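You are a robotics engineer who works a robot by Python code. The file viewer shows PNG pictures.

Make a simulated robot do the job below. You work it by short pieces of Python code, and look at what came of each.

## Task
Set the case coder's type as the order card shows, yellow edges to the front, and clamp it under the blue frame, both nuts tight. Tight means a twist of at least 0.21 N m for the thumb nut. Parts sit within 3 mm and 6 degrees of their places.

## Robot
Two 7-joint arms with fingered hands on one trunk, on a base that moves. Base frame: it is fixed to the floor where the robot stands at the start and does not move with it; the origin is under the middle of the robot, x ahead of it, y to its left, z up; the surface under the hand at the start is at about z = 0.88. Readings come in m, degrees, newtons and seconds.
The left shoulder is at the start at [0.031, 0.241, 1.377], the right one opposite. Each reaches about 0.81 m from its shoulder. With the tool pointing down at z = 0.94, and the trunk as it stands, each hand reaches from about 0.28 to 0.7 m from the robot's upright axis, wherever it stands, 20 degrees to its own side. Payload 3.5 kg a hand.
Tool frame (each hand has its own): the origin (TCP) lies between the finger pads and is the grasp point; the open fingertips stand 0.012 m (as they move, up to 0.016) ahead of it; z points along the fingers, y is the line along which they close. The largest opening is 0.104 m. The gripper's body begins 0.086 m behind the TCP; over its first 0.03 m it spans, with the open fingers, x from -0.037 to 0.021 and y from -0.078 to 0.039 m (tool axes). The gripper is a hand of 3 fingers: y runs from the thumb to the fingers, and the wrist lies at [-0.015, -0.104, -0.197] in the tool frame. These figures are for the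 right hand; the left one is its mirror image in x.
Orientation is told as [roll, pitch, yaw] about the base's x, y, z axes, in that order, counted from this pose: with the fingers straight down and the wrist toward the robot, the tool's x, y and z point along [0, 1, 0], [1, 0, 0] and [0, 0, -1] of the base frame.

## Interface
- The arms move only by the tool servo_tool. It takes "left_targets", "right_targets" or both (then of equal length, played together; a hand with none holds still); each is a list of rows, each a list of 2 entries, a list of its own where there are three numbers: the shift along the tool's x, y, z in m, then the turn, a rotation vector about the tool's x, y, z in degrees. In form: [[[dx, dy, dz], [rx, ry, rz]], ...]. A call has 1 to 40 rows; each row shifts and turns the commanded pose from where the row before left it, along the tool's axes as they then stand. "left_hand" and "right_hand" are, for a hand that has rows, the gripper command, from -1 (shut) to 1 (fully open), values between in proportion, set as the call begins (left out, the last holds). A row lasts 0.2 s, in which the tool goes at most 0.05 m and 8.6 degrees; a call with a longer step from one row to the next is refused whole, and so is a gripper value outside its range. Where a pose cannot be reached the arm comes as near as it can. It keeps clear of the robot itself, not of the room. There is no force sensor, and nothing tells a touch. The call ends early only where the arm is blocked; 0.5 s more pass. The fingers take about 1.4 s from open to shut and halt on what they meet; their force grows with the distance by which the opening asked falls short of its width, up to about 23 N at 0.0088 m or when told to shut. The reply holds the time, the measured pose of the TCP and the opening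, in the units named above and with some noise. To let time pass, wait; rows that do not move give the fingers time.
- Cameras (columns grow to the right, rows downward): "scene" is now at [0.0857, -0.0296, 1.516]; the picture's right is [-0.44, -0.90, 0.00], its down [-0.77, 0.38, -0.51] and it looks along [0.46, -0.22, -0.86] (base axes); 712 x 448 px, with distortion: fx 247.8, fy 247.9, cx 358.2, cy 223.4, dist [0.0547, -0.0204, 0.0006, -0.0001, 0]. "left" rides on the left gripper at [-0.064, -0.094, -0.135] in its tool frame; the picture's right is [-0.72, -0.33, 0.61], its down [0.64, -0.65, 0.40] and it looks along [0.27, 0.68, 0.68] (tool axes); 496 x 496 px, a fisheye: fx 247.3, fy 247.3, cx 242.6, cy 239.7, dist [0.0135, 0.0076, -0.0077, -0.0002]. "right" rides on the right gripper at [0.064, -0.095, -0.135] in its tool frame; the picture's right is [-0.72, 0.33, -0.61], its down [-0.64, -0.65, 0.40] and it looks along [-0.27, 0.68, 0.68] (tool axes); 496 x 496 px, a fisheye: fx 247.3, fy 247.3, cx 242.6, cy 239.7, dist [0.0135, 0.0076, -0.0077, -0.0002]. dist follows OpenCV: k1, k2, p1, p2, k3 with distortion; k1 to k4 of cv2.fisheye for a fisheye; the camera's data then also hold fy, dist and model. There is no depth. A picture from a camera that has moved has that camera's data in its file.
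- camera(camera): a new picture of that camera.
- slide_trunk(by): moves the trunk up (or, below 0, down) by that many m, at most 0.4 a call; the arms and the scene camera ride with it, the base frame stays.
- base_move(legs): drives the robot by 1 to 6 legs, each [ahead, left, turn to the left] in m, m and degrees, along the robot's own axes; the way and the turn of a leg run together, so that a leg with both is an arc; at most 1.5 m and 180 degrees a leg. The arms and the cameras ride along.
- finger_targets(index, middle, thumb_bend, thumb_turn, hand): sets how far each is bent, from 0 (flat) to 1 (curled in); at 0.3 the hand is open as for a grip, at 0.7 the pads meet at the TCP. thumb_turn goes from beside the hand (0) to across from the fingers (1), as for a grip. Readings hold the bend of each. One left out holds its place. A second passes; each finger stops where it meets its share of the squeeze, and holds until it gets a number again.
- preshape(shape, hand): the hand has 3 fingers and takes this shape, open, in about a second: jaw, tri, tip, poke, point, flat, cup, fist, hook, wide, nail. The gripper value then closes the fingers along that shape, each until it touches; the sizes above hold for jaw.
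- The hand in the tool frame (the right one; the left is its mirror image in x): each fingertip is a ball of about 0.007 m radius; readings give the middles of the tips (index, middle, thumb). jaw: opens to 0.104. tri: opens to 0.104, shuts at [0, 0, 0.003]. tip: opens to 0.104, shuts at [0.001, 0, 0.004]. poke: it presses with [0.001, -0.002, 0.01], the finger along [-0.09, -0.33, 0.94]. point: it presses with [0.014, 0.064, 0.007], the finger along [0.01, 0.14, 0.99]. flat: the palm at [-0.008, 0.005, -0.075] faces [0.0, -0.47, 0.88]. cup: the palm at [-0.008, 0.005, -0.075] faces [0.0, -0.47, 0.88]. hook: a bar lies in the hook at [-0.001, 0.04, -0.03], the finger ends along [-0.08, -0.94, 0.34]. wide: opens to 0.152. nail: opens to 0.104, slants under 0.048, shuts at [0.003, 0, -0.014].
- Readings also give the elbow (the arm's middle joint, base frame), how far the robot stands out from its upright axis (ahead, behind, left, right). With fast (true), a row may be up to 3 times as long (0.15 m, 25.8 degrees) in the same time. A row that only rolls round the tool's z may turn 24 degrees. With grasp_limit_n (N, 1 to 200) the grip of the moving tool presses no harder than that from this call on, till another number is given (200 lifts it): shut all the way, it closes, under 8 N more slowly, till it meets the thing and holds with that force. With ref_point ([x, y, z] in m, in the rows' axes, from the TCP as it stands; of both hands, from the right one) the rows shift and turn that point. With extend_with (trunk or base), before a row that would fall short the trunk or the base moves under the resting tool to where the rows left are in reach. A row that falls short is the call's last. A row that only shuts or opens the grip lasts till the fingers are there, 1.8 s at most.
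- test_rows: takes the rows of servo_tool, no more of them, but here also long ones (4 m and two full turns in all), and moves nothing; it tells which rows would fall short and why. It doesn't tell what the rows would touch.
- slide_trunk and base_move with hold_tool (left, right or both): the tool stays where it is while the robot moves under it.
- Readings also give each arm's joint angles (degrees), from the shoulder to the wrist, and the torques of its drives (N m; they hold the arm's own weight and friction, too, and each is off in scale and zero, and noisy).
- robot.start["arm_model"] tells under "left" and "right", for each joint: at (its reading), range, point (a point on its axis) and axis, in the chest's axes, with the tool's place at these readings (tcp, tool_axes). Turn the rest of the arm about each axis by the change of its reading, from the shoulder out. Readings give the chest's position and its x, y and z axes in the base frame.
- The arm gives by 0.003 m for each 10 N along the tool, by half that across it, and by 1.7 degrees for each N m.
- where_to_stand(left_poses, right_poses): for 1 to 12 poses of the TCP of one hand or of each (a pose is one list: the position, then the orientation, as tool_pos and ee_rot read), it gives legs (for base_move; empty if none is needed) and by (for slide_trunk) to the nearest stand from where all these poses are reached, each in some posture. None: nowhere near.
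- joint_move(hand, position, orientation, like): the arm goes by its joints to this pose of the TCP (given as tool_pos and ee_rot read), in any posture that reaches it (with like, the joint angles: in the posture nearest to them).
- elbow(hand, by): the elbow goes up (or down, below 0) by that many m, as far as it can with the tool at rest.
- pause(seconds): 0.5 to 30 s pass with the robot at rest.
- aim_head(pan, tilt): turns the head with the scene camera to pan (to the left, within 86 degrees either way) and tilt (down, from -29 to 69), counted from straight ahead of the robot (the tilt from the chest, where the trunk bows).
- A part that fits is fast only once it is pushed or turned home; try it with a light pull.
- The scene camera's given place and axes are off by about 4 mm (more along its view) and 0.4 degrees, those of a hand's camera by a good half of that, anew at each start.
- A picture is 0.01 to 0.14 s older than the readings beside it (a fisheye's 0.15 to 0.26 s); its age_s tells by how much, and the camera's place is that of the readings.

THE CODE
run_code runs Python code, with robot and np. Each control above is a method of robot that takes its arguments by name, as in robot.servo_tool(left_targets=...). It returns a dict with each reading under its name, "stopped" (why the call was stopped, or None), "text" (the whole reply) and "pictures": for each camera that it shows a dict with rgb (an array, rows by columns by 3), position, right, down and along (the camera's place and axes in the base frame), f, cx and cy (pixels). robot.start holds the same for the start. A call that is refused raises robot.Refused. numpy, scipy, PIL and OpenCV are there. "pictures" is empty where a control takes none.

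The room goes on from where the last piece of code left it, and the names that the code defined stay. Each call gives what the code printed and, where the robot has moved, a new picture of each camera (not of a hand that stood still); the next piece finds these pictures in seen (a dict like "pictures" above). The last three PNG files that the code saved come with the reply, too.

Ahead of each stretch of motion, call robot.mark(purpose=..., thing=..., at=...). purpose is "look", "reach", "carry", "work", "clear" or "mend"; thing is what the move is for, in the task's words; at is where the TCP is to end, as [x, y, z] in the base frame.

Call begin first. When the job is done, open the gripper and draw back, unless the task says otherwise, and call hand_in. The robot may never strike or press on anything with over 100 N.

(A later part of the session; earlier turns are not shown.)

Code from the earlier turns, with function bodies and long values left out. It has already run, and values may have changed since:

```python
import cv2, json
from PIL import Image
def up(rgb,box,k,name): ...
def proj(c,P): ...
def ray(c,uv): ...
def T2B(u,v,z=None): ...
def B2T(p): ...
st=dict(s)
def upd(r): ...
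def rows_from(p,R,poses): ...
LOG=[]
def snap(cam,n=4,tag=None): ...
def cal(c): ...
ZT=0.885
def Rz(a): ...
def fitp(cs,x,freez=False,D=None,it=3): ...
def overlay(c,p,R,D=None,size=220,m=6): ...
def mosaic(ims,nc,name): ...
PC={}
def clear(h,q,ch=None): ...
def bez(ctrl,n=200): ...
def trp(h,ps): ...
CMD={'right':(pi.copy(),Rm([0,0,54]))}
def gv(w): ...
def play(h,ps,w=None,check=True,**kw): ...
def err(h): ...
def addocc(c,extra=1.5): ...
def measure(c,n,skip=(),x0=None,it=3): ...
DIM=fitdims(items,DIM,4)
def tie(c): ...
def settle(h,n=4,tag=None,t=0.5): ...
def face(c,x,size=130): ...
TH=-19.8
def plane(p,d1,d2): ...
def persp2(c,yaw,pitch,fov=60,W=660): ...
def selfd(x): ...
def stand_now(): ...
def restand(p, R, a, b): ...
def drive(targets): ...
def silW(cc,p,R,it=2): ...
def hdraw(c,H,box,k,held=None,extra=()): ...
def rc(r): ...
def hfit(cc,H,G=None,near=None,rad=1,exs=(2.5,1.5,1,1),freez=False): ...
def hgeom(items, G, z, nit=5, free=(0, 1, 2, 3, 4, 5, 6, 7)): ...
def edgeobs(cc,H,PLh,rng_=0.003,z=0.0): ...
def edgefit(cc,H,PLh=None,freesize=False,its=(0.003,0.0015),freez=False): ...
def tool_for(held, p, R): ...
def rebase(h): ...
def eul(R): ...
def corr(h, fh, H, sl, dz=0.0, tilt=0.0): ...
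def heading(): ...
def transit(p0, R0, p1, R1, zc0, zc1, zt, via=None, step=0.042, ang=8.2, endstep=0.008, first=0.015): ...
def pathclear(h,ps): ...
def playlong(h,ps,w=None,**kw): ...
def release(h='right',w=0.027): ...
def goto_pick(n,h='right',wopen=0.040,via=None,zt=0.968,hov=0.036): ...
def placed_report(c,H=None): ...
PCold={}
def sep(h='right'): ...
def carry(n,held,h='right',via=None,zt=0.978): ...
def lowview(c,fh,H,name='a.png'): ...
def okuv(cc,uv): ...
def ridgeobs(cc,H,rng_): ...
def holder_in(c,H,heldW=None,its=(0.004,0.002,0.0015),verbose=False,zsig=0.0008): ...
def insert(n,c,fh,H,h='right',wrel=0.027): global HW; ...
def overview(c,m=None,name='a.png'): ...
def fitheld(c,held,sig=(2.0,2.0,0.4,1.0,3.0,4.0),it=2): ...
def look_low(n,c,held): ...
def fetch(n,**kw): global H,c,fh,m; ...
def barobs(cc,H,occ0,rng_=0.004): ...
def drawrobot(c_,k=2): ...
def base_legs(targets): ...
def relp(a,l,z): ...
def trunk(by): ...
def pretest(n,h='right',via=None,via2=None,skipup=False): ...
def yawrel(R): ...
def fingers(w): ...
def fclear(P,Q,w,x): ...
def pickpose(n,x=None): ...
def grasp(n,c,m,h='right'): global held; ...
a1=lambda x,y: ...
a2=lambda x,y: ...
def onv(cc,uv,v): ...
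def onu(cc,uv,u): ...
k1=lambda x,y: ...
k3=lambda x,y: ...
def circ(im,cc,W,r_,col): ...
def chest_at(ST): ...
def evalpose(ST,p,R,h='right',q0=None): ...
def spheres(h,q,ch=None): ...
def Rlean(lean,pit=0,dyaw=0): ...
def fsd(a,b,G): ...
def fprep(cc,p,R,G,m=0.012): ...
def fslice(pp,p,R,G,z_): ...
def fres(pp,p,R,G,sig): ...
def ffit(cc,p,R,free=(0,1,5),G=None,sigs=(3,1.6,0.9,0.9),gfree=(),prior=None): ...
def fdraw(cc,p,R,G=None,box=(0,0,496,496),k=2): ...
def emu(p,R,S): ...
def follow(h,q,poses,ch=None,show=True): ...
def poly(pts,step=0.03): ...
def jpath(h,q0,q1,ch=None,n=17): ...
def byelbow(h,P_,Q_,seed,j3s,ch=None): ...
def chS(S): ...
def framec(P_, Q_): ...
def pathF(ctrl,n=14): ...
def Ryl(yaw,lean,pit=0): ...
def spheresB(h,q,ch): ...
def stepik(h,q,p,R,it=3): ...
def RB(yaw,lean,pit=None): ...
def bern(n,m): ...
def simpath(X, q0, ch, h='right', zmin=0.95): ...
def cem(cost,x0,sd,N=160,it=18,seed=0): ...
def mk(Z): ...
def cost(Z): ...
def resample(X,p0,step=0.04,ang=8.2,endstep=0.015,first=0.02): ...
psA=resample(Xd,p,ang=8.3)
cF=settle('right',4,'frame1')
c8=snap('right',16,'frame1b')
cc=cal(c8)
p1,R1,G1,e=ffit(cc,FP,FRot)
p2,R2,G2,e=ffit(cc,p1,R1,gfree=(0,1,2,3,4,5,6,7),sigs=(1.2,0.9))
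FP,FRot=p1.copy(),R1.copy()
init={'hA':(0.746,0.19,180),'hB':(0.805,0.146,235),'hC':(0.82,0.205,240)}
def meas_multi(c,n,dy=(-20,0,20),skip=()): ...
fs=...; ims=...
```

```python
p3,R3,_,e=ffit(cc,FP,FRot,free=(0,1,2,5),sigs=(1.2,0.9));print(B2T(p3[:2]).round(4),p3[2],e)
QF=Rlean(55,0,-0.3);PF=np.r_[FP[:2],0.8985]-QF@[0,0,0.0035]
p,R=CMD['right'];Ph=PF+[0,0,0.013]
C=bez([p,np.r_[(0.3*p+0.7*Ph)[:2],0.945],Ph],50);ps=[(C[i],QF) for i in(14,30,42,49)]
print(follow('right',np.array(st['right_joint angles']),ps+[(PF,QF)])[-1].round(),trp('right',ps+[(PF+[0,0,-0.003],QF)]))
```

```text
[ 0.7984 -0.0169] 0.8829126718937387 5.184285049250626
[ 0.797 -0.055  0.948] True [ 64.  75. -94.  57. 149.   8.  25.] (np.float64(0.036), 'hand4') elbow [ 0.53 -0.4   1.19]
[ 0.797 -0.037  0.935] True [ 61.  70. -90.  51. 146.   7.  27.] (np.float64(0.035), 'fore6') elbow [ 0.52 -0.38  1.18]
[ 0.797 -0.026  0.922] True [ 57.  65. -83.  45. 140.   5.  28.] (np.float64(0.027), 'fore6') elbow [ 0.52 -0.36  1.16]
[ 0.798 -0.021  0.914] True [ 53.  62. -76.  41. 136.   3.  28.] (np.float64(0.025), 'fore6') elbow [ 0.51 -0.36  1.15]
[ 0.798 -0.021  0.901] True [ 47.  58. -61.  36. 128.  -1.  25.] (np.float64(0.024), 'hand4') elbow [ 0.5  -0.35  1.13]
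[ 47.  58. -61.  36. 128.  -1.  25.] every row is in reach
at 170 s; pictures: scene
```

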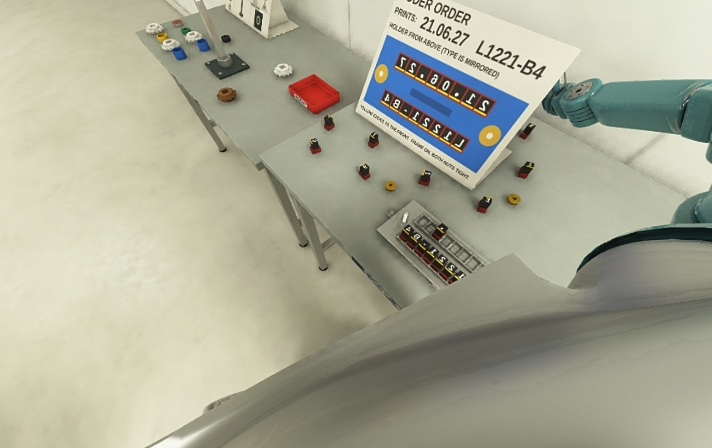

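```python
play('right',ps)
c9=settle('right',14,'frame2');cc=cal(c9);print(err('right'),c9['q'],clear('right',np.array(c9['q'])))
p3,R3,_,e=ffit(cc,FP,FRot,free=(0,1,2,5));print(B2T(p3[:2]).round(4),p3[2],eul(Rz(TH).T@R3),e)
p4,R4,G4,e=ffit(cc,p3,R3,free=(0,1,2,3,4,5),gfree=(0,2,3,4,5,7),sigs=(1.2,0.9));print(B2T(p4[:2]).round(4),p4[2],eul(Rz(TH).T@R4),G4.round(4),e)
Image.fromarray(fdraw(cc,p3,R3,box=(90,220,400,420),k=4)).save('a.png')
ims=[];fs=[];MH={}
for k in('hB','hA','hC'):
    m_=meas_multi(c9,k,skip=('hC',) if k=='hB' else (),dy=(0,));MH[k]=m_;print(k,B2T(m_['x'][:2]).round(4),round(m_['x'][3]-TH,1),round(m_['e'],1))
    ims.append(overlay(m_['cc'],m_['x'][:3],Rz(m_['x'][3]),size=300));fs.append(face(c9,m_['x'],300))
mosaic(ims+fs,3,'b.png')
cs=snap('scene',3);up(cs['rgb'],(480,40,680,180),5,'c.png')
```

```text
(array([-0.2, -1.9, -1.7]), array([-0.6 ,  0.11, -0.2 ])) [55.5, 63.0, -80.5, 41.9, 139.4, 3.8, 27.4] (np.float64(0.024), 'fore6', 'wall', np.float64(0.042))
[ 0.7997 -0.0178] 0.8820619074148401 [ 0.    0.   -0.32] 5.346820158719078
[ 0.7998 -0.0173] 0.8822403279476694 [-0.2  -0.09 -0.39] [0.0517 0.125  0.0051 0.0279 0.0102 0.0881 0.1072 0.0037] 5.2536399773812015
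hB [0.8055 0.139 ] 225.1 14.7
hA [0.7483 0.1829] 185.7 5.0
hC [0.8215 0.1864] 234.7 5.7
at 171 s; pictures: scene, right, a.png, b.png, c.png
```

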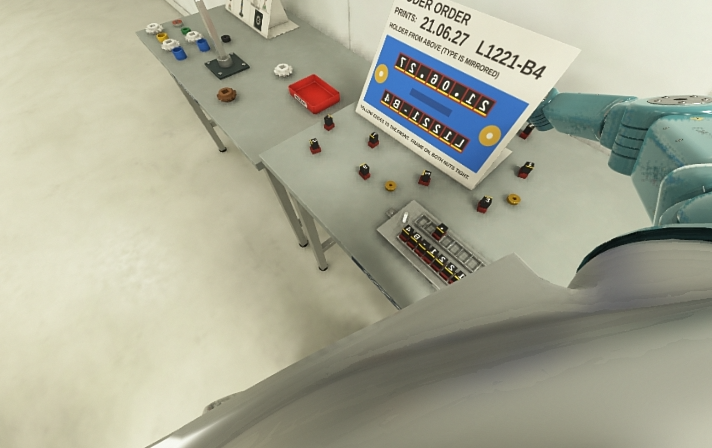

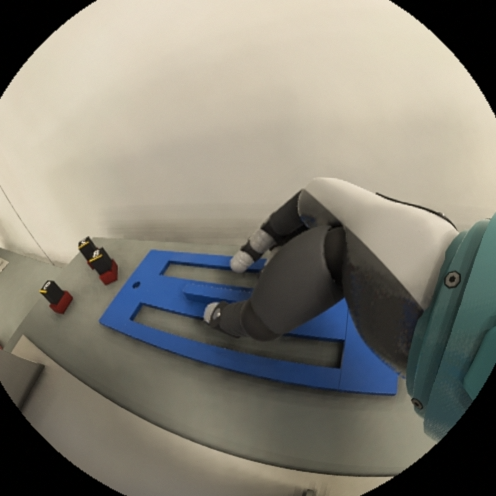

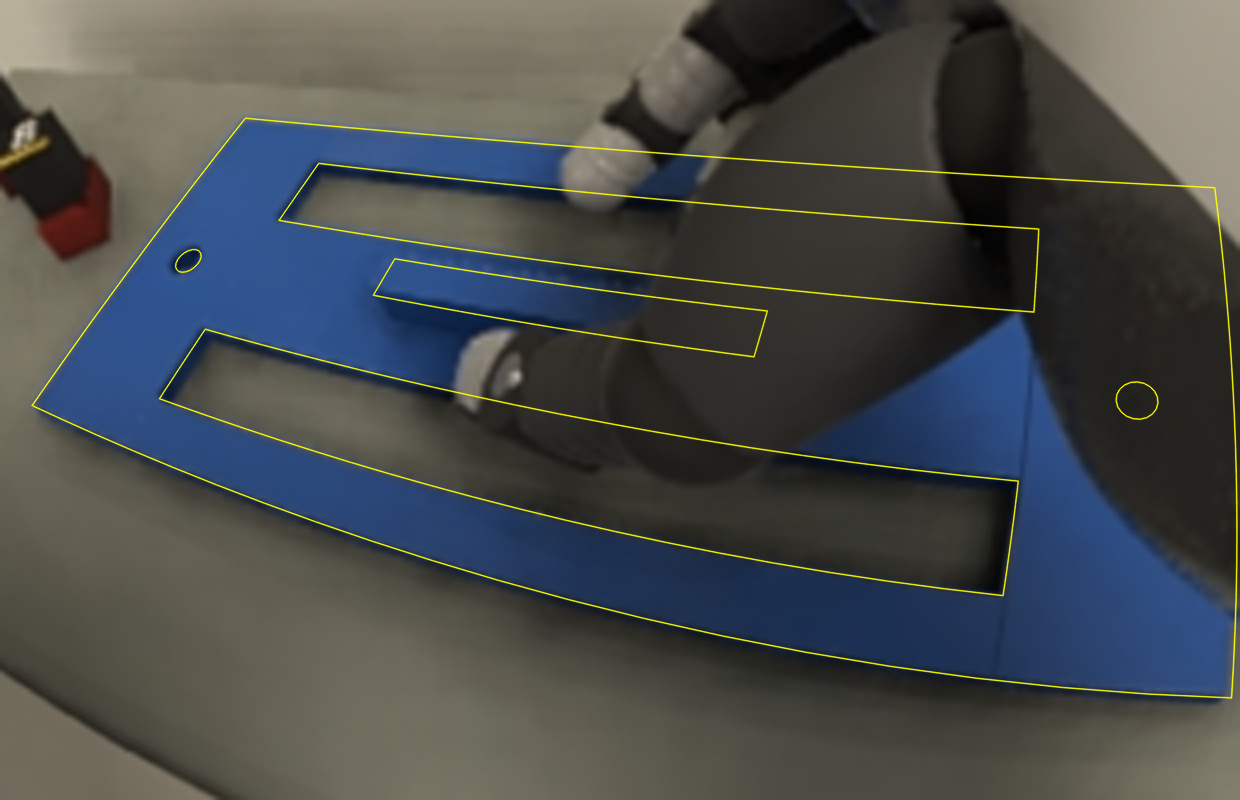

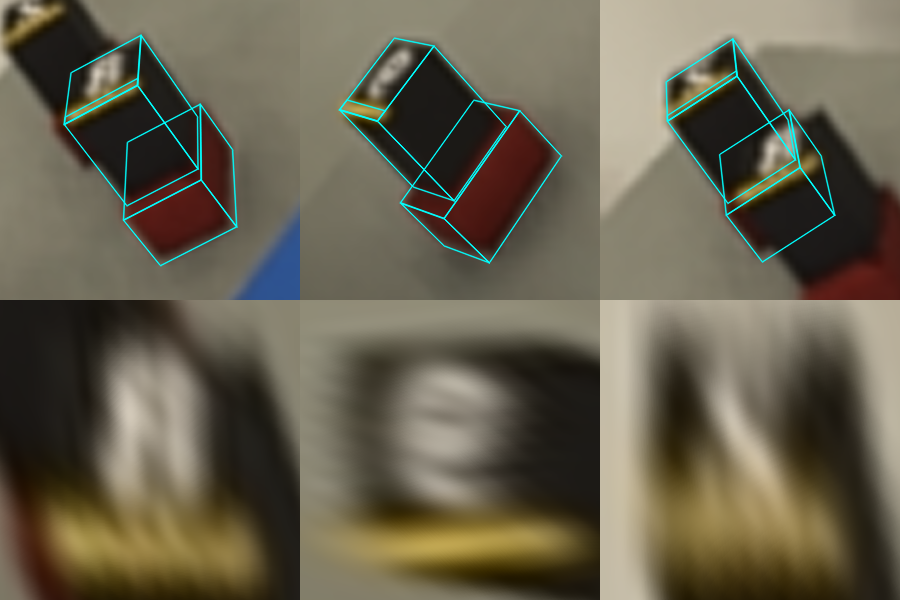

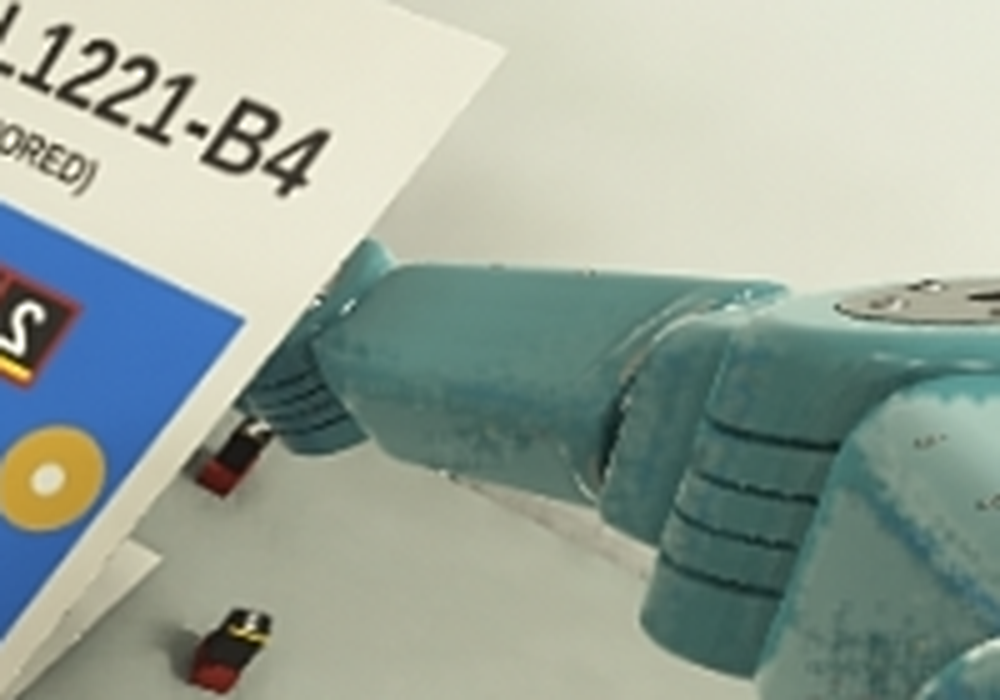

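```python
FPm=0.5*(p3+p4);cp,cR=CMD['right'];tgt=np.r_[FPm[:2],FPm[2]+0.0052+0.0082]-c9['tR']@[0,0,0.0035]
d=tgt-c9['tp'];print(d*1e3);Pg=cp+d
print(follow('right',np.array(st['right_joint angles']),[(cp+d*0.5,cR),(Pg,cR)])[-1].round())
play('right',[(cp+d*[0.8,0.8,0.45],cR),(cp+d*[1,1,0.8],cR),(Pg,cR)],w=0.02)
c10=settle('right',6,'frame3');cc=cal(c10);print(err('right'),c10['q'],clear('right',np.array(c10['q'])),c10['tips'])
p5,R5,_,e=ffit(cc,FPm,R3,free=(0,1,2,5));print(B2T(p5[:2]).round(4),p5[2],eul(Rz(TH).T@R5),e)
tipsW=c10['tips']@c10['tR'].T+c10['tp'];print('tips in frame axes',((tipsW-p5)@R5*1e3).round(1))
Image.fromarray(fdraw(cc,p5,R5,box=(150,220,330,380),k=6)).save('a.png')
```

```text
[  2.33264454   1.38315915 -14.21145503]
[ 0.798 -0.02   0.906] True [ 49.  60. -66.  37. 132.   0.  26.] (np.float64(0.026), 'fore6') elbow [ 0.5  -0.35  1.14]
[ 0.799 -0.019  0.899] True [ 46.  57. -56.  34. 128.  -3.  21.] (np.float64(0.026), 'hand4') elbow [ 0.5  -0.34  1.12]
[ 46.  57. -56.  34. 128.  -3.  21.]
(array([-0.4, -1. , -0.7]), array([-0.56,  0.21, -0.2 ])) [46.0, 56.3, -55.3, 33.4, 119.2, -2.5, 29.8] (np.float64(0.027), 'hand4', 'wall', np.float64(0.038)) [[ 0.0009  0.0165  0.004 ]
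 [-0.0086 -0.0033 -0.047 ]
 [ 0.0003 -0.016   0.0022]]
[ 0.7993 -0.0169] 0.88327873737779 [ 0.    0.   -0.33] 5.0711396102828
tips in frame axes [[ 16.4   1.   13.7]
 [ -3.5 -45.9  35.7]
 [-16.1  -0.7  14.3]]
at 173 s; pictures: scene, right, a.png
```

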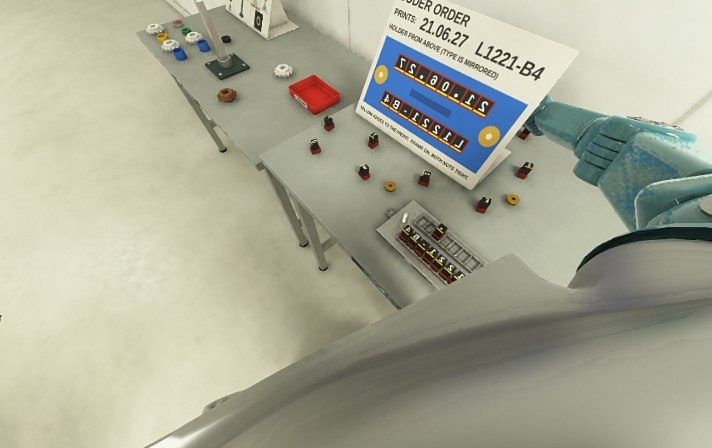

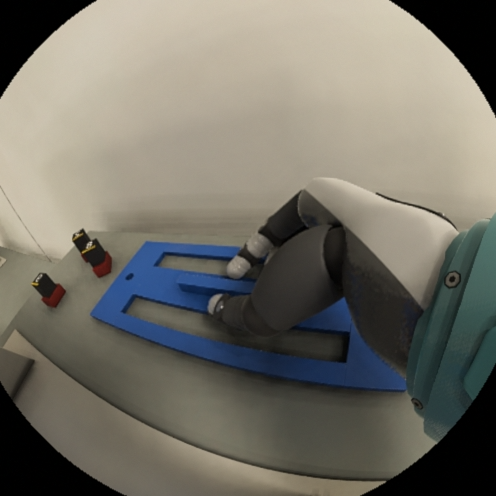

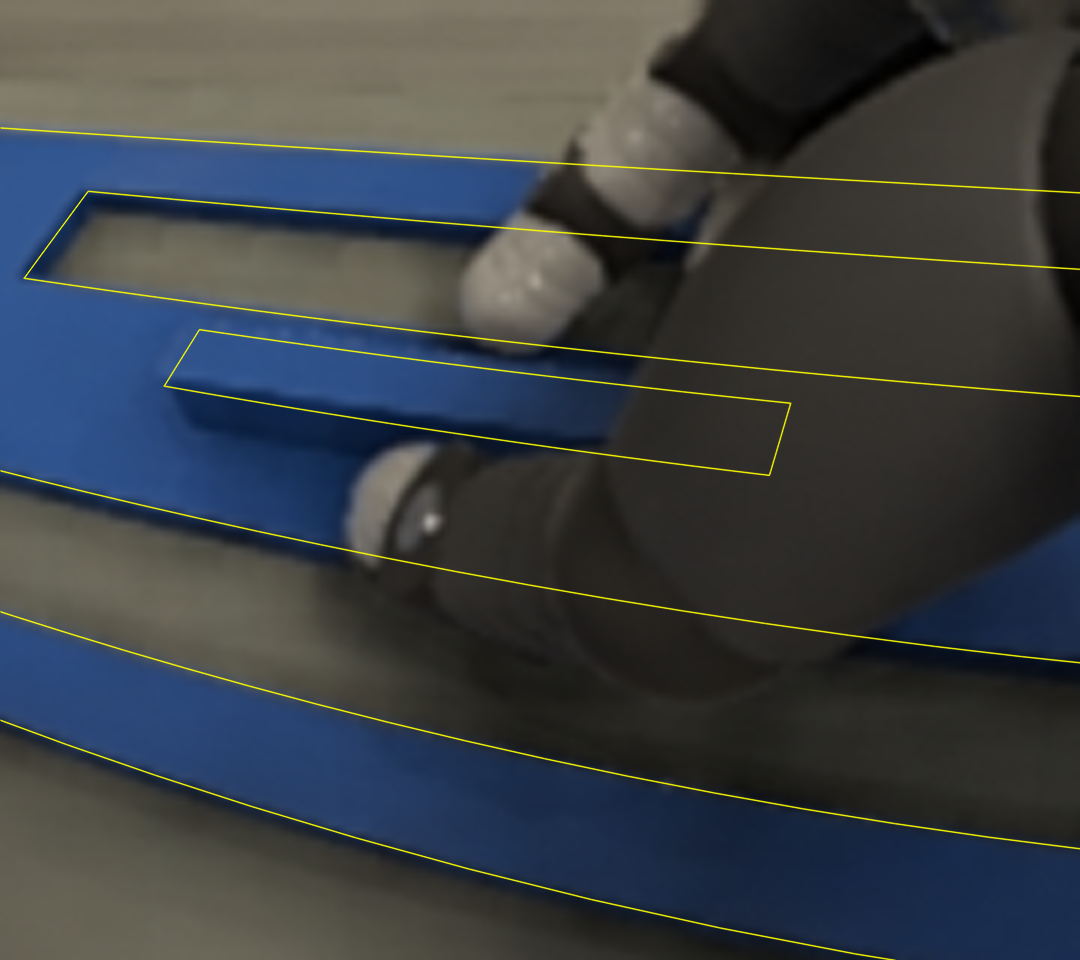

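```python
cp,cR=CMD['right'];P_=cp+[0,0,-0.0012]
robot.mark(purpose='reach',thing='blue frame',at=P_.tolist())
rows=rows_from(cp,cR,[(P_,cR)])+[[[0,0,0],[0,0,0]]]*3
upd(robot.servo_tool(right_targets=rows,right_hand=gv(0.002),grasp_limit_n=14));CMD['right']=(P_,cR)
c11=settle('right',6,'frame4');cc=cal(c11);print(err('right'),c11['q'],st['right_width'],sep(),c11['tips'])
p6,R6,_,e=ffit(cc,p5,R5,free=(0,1,2,3,4,5));print(B2T(p6[:2]).round(4),p6[2],eul(Rz(TH).T@R6),e)
tipsW=c11['tips']@c11['tR'].T+c11['tp'];print('tips in frame axes',((tipsW-p6)@R6*1e3).round(1))
Image.fromarray(fdraw(cc,p6,R6,box=(150,220,330,380),k=6)).save('a.png')
```

```text
(array([-1.4, -1.3, -1.2]), array([-0.53,  0.3 , -0.2 ])) [45.6, 55.8, -54.0, 32.9, 119.0, -2.8, 29.0] 0.0066 0.018922473411264185 [[ 0.0015  0.0083  0.0039]
 [-0.0087 -0.0034 -0.0517]
 [ 0.0013 -0.0106  0.003 ]]
[ 0.7965 -0.0179] 0.882777173537367 [-0.06  0.17 -0.17] 5.192641162996681
tips in frame axes [[ 10.1   1.6  13.1]
 [ -1.9 -49.5  37.1]
 [ -8.8   0.9  13.4]]
at 175 s; pictures: scene, right, a.png
```

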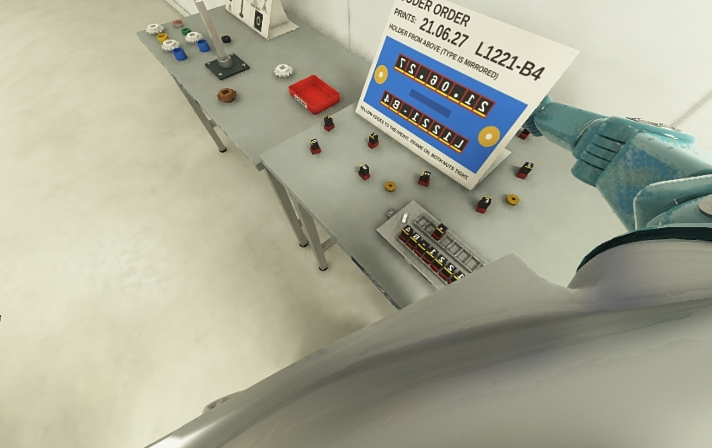

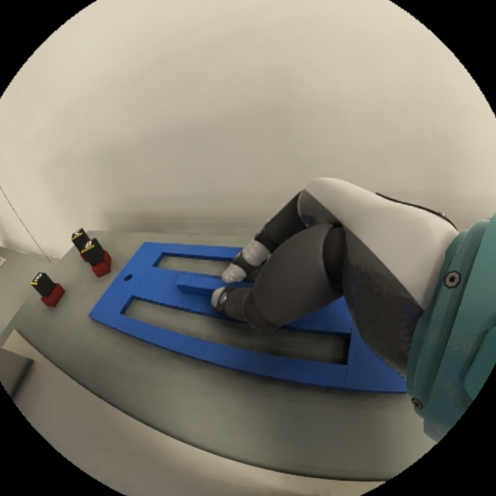

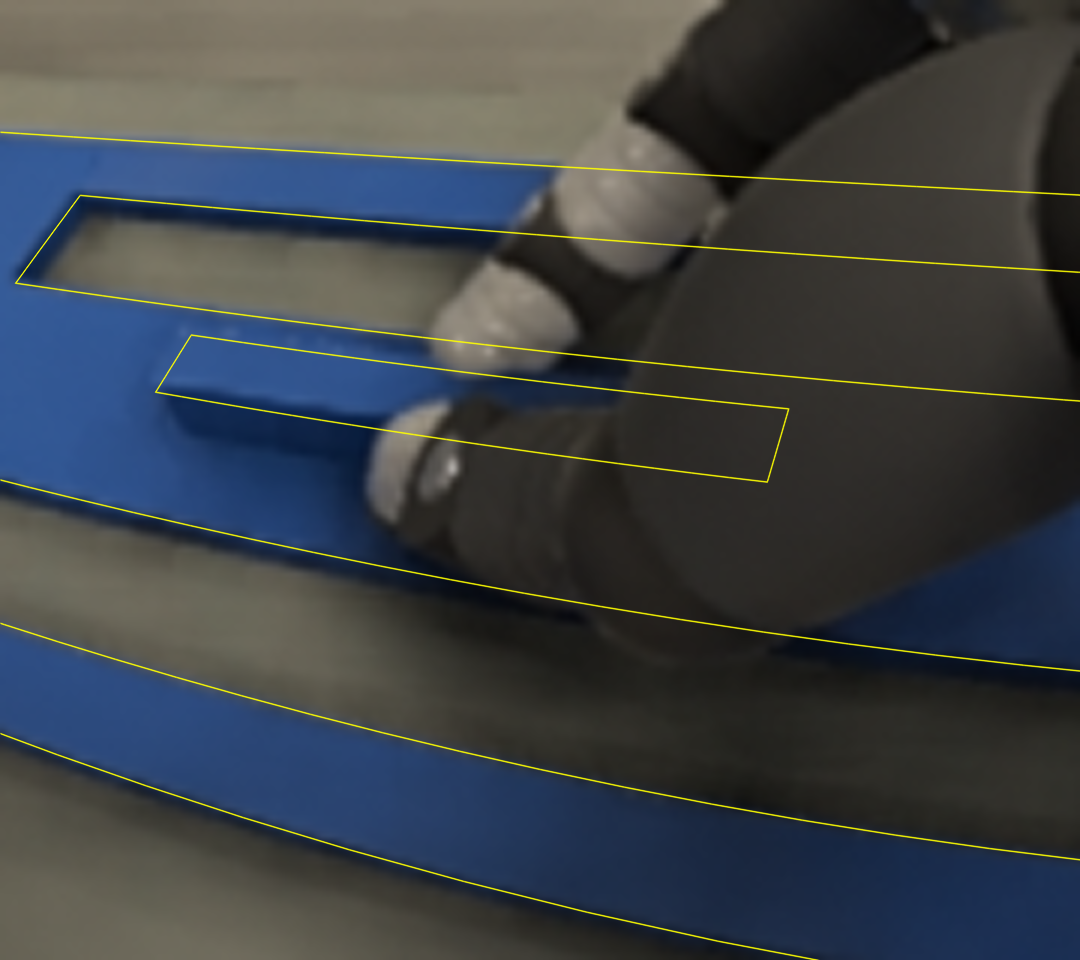

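```python
fheld=dict(t=c11['tR'].T@(p6-c11['tp']),R=c11['tR'].T@R6)
robot.mark(purpose='carry',thing='blue frame',at=np.r_[T2B(0.56,-0.47),0.9].tolist())
cp,cR=CMD['right'];play('right',[(cp+[0,0,z_],cR) for z_ in(0.003,0.008,0.014)])
def fcheck(c_,fh_,name='a.png',box=(70,200,420,420),k=3):
    cc=cal(c_);p_,R_=c_['tp']+c_['tR']@fh_['t'],c_['tR']@fh_['R'];p7,R7,_,e=ffit(cc,p_,R_,free=(0,1,2,3,4,5),sigs=(5,3,1.6,0.9,0.9))
    print('frame',B2T(p7[:2]).round(4),p7[2].round(4),eul(Rz(TH).T@R7),'in hand moved',((p7-p_)@R_*1e3).round(1),eul(R_.T@R7),'e',round(e,1),'sep',round(sep(),4))
    Image.fromarray(fdraw(cc,p7,R7,box=box,k=k)).save(name);return dict(t=c_['tR'].T@(p7-c_['tp']),R=c_['tR'].T@R7,W=(p7,R7))
c12=settle('right',6,'frame5');print(err('right'),c12['q']);fh2=fcheck(c12,fheld)
```

```text
(array([ 0.9,  0. , -1. ]), array([-0.56,  0.21, -0.2 ])) [53.8, 60.9, -76.2, 38.4, 125.7, 2.0, 38.2]
frame [ 0.7995 -0.0161] 0.8965 [-2.81 -3.76  7.18] in hand moved [ 1.2 -0.2 -0.5] [-2.76 -3.84  7.35] e 5.3 sep 0.0192
at 176 s; pictures: scene, right, a.png
```

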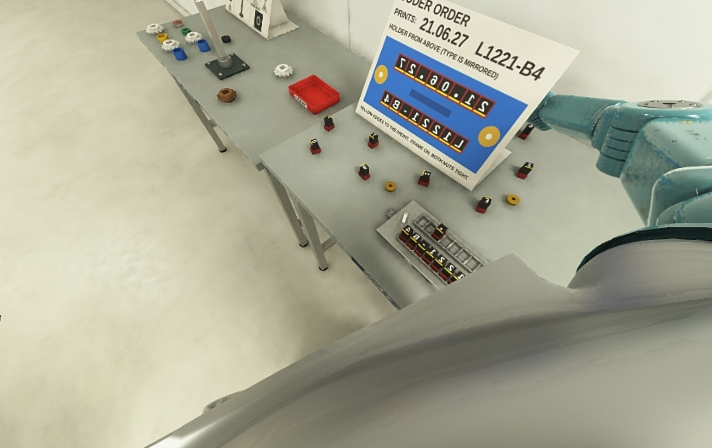

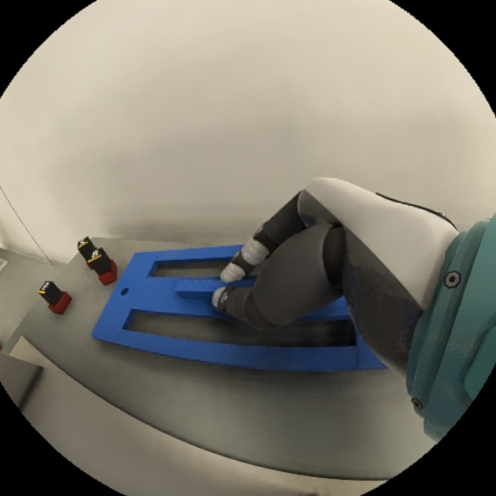

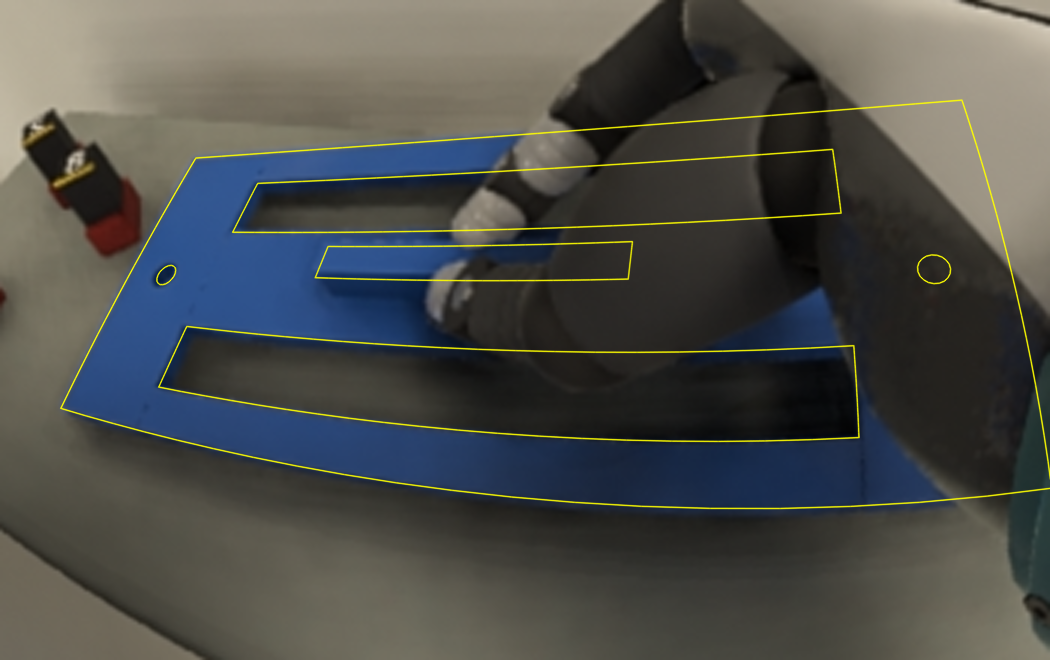

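```python
cp,cR=CMD['right'];ps=[(cp+np.r_[T2B(-0.003*t,-0.012*t*t),0.048*t],cR) for t in(0.12,0.35,0.62,0.86,1.0)]
follow('right',np.array(st['right_joint angles']),ps);play('right',ps)
c13=settle('right',20,'frame6');print(err('right'),c13['q']);fh3=fcheck(c13,fh2)
ims=[];fs=[]
for k in('hB','hA','hC'):
    m_=meas_multi(c13,k,skip=('hC',) if k=='hB' else (),dy=(0,));MH[k]=m_;print(k,B2T(m_['x'][:2]).round(4),round(m_['x'][3]-TH,1),round(m_['e'],1))
    ims.append(overlay(m_['cc'],m_['x'][:3],Rz(m_['x'][3]),size=300));fs.append(face(c13,m_['x'],300))
mosaic(ims+fs,3,'b.png')
```

```text
[ 0.799 -0.019  0.918] True [ 56.  62. -80.  40. 128.   3.  39.] (np.float64(0.023), 'fore6') elbow [ 0.51 -0.35  1.15]
[ 0.798 -0.02   0.929] True [ 63.  65. -92.  45. 135.   5.  38.] (np.float64(0.021), 'fore6') elbow [ 0.52 -0.36  1.17]
[ 0.797 -0.023  0.942] True [  70.   68. -102.   49.  143.    7.   35.] (np.float64(0.021), 'fore6') elbow [ 0.52 -0.36  1.19]
[ 0.797 -0.027  0.953] True [  75.   70. -109.   53.  148.    8.   31.] (np.float64(0.023), 'fore6') elbow [ 0.53 -0.37  1.2 ]
[ 0.796 -0.031  0.96 ] True [  79.   71. -113.   55.  151.    9.   29.] (np.float64(0.023), 'fore7') elbow [ 0.53 -0.37  1.21]
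(array([-0.7, -0.3, -1.6]), array([-0.56,  0.21, -0.2 ])) [80.1, 70.8, -114.9, 55.3, 152.9, 9.2, 27.9]
frame [ 0.7932 -0.0287] 0.9451 [-2.11  2.83  1.94] in hand moved [-1.7  0.4  1.3] [ 0.35  6.83 -4.94] e 5.6 sep 0.0188
hB [0.7996 0.1419] 175.0 16.5
hA [0.7479 0.1875] 188.4 9.3
hC [0.8223 0.1912] 232.4 6.5
at 178 s; pictures: scene, right, a.png, b.png
```

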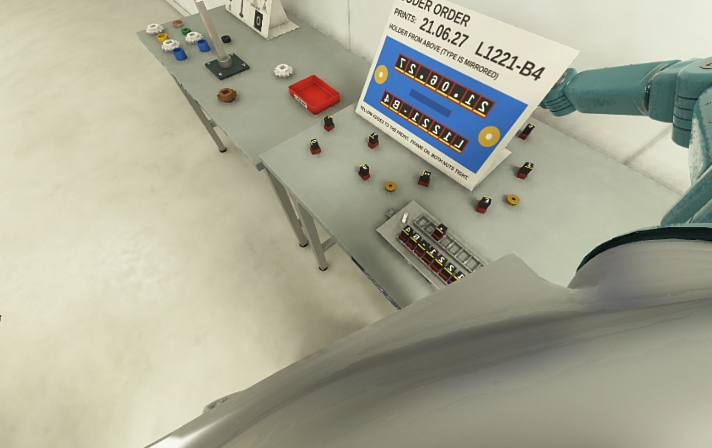

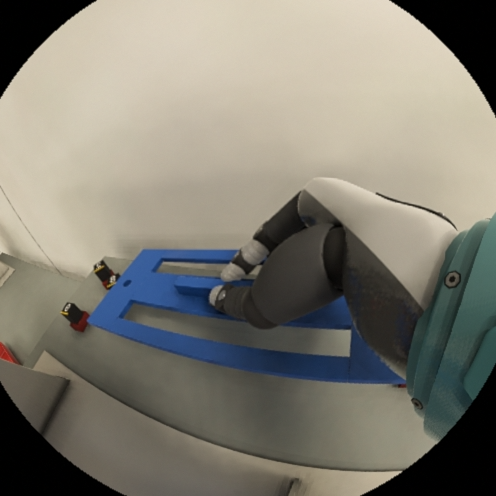

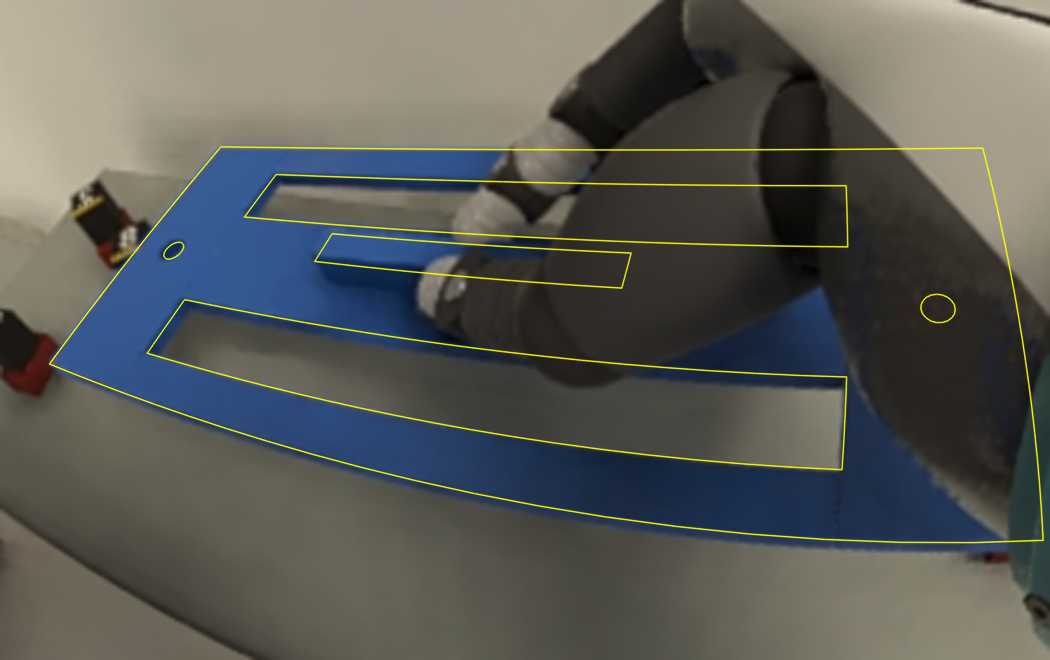

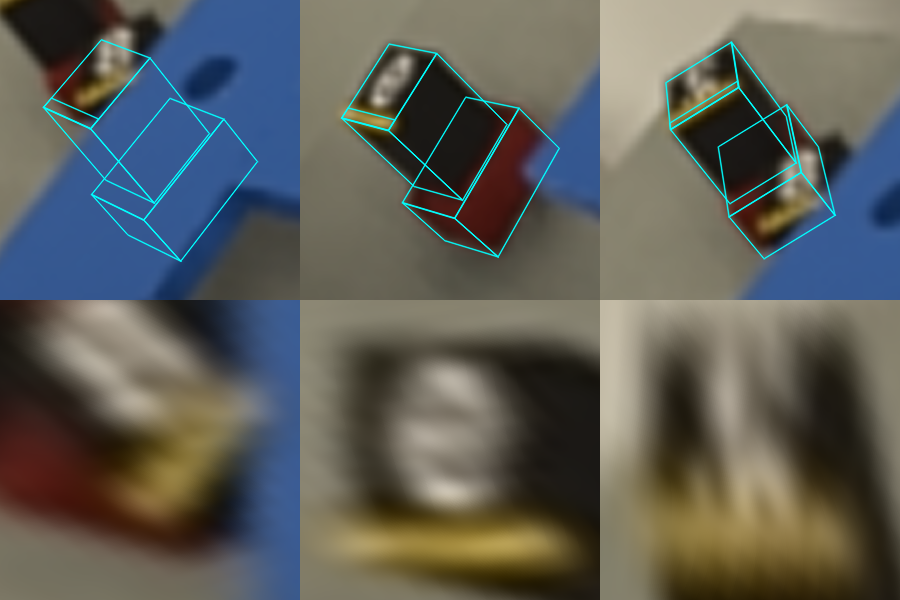

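```python
print(c11['tips'],c12['tips'],c13['tips'],st['right_bend'])
TX={}
for c_ in LOG:
    t=c_.get('tag') or ''
    if t.startswith('hover') and 'tp' in c_:
        n=t[5:]
        if n in PCold:
            try:
                x,e=fitp([cal(c_)],PCold[n],it=2);TX[n]=face(c_,x,96)
            except Exception as ex: print(n,ex)
m5=measure(c8,'f5');TX['5']=face(c8,m5['x'],96)
for c_ in LOG[::-1]:
    if c_['cam']=='right' and (c_.get('tag') or '').startswith('lowfdot'): TX['3']=face(c_,measure(c_,'3')['x'],96);break
print(list(TX));mosaic([cv2.resize(v,None,fx=2,fy=2,interpolation=cv2.INTER_CUBIC) for v in TX.values()],6,'a.png')
import subprocess;print(subprocess.run('fc-list | head -30; ls /usr/share/fonts/* ; python -c "import matplotlib"',shell=True,capture_output=True,text=True))
```

```text
[[ 0.0015  0.0083  0.0039]
 [-0.0087 -0.0034 -0.0517]
 [ 0.0013 -0.0106  0.003 ]] [[ 0.0015  0.0083  0.0039]
 [-0.0088 -0.0021 -0.0589]
 [ 0.0003 -0.0107  0.0012]] [[ 0.0015  0.0083  0.0039]
 [-0.0088 -0.0021 -0.0589]
 [ 0.0018 -0.0104  0.0019]] [0.69, 1.0, 0.67, 1.0]
['1f', 'dash', '2c', '1l', 'L', '2b', '4', 'fdot', '5', '3']
at 178 s; pictures: a.png
```

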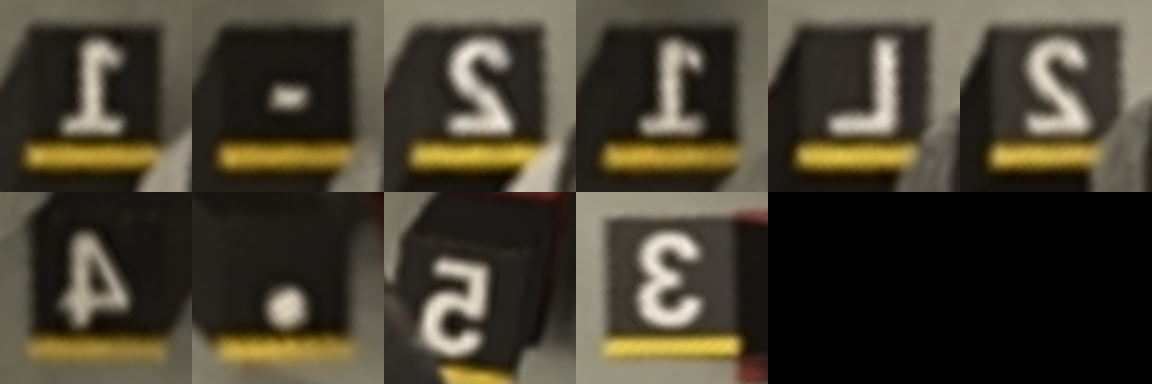

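```python
def texof(n):
    T=TX[n].astype(np.float32).mean(2)
    if n=='5': T=np.roll(np.roll(T,-13,0),9,1)
    M=np.zeros_like(T);M[14:68,22:76]=1;T=np.clip((T-75)/110,0,1)*M;return T
def rend(cc,x,T,X,Y,ss=5,blur=0.55):
    o=(np.arange(ss)+.5)/ss-.5;XX=(X[:,None,:,None]+o[None,None,None,:]+0*o[None,:,None,None]).reshape(X.shape[0]*ss,-1);YY=(Y[:,None,:,None]+o[None,:,None,None]+0*o[None,None,None,:]).reshape(X.shape[0]*ss,-1)
    D=ray(cc,np.stack([XX,YY],-1)).reshape(XX.shape+(3,));cp=np.asarray(cc['position']);W=cp+D*((x[2]+DIM[5]-cp[2])/D[...,2:]);L=(W-x[:3])@Rz(x[3])
    I=cv2.remap(T,((L[...,1]+.012)/.024*95).astype(np.float32),((L[...,0]+.012)/.024*95).astype(np.float32),cv2.INTER_LINEAR,borderValue=0)
    ins=((np.abs(L[...,1])<.0083)&(L[...,0]>-.0088)&(L[...,0]<.0058)).astype(np.float32)
    f=lambda A:cv2.resize(cv2.GaussianBlur(A,(0,0),blur*ss),X.shape[::-1],interpolation=cv2.INTER_AREA)
    return f(I),f(ins)
rowsI=[]
for k in('hC','hA','hB'):
    sc_={n:[] for n in('2b','5','3','1l','4')}
    for c_ in(c8,c9,c10,c12,c13):
        if k=='hB' and c_ is c13: continue
        m_=measure(c_,k,skip=('hC',) if k=='hB' else ());cc=m_['cc'];uv=proj(cc,m_['x'][:3]+[0,0,DIM[5]]);x0,y0=np.round(uv).astype(int).ravel();Y,X=np.mgrid[y0-9:y0+10,x0-9:x0+10].astype(float);O=c_['rgb'][y0-9:y0+10,x0-9:x0+10].astype(np.float32);row=[O]
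        for n in sc_:
            best=(-1,None)
            for dx in(-.5,-.25,0,.25,.5):
                for dy in(-.5,-.25,0,.25,.5):
                    I,ins=rend(cc,m_['x'],texof(n),X+dx,Y+dy,ss=3);mk_=ins>0.72;s_=np.corrcoef(I[mk_],O[...,2][mk_])[0,1]
                    if s_>best[0]: best=(s_,I)
            sc_[n].append(best[0]);row.append(np.repeat(best[1][...,None]*200+30,3,2))
        if k=='hC': rowsI+=row
    print(k,{n:np.round(v,2).tolist() for n,v in sc_.items()})
mosaic([cv2.resize(np.clip(v,0,255).astype(np.uint8),None,fx=9,fy=9,interpolation=cv2.INTER_CUBIC) for v in rowsI],6,'a.png')
```

```text
hC {'2b': [0.9, 0.92, 0.89, 0.93, 0.93], '5': [0.66, 0.64, 0.66, 0.64, 0.62], '3': [0.89, 0.85, 0.86, 0.84, 0.88], '1l': [0.83, 0.77, 0.78, 0.76, 0.77], '4': [0.8, 0.74, 0.78, 0.72, 0.75]}
hA {'2b': [0.78, 0.74, 0.75, 0.73, 0.78], '5': [0.85, 0.81, 0.82, 0.82, 0.87], '3': [0.88, 0.85, 0.86, 0.82, 0.88], '1l': [0.85, 0.8, 0.81, 0.78, 0.83], '4': [0.78, 0.78, 0.73, 0.79, 0.79]}
hB {'2b': [0.8, 0.82, 0.81, 0.82], '5': [0.89, 0.83, 0.86, 0.82], '3': [0.88, 0.89, 0.85, 0.85], '1l': [0.71, 0.71, 0.67, 0.65], '4': [0.85, 0.85, 0.79, 0.83]}
at 178 s; pictures: a.png
```

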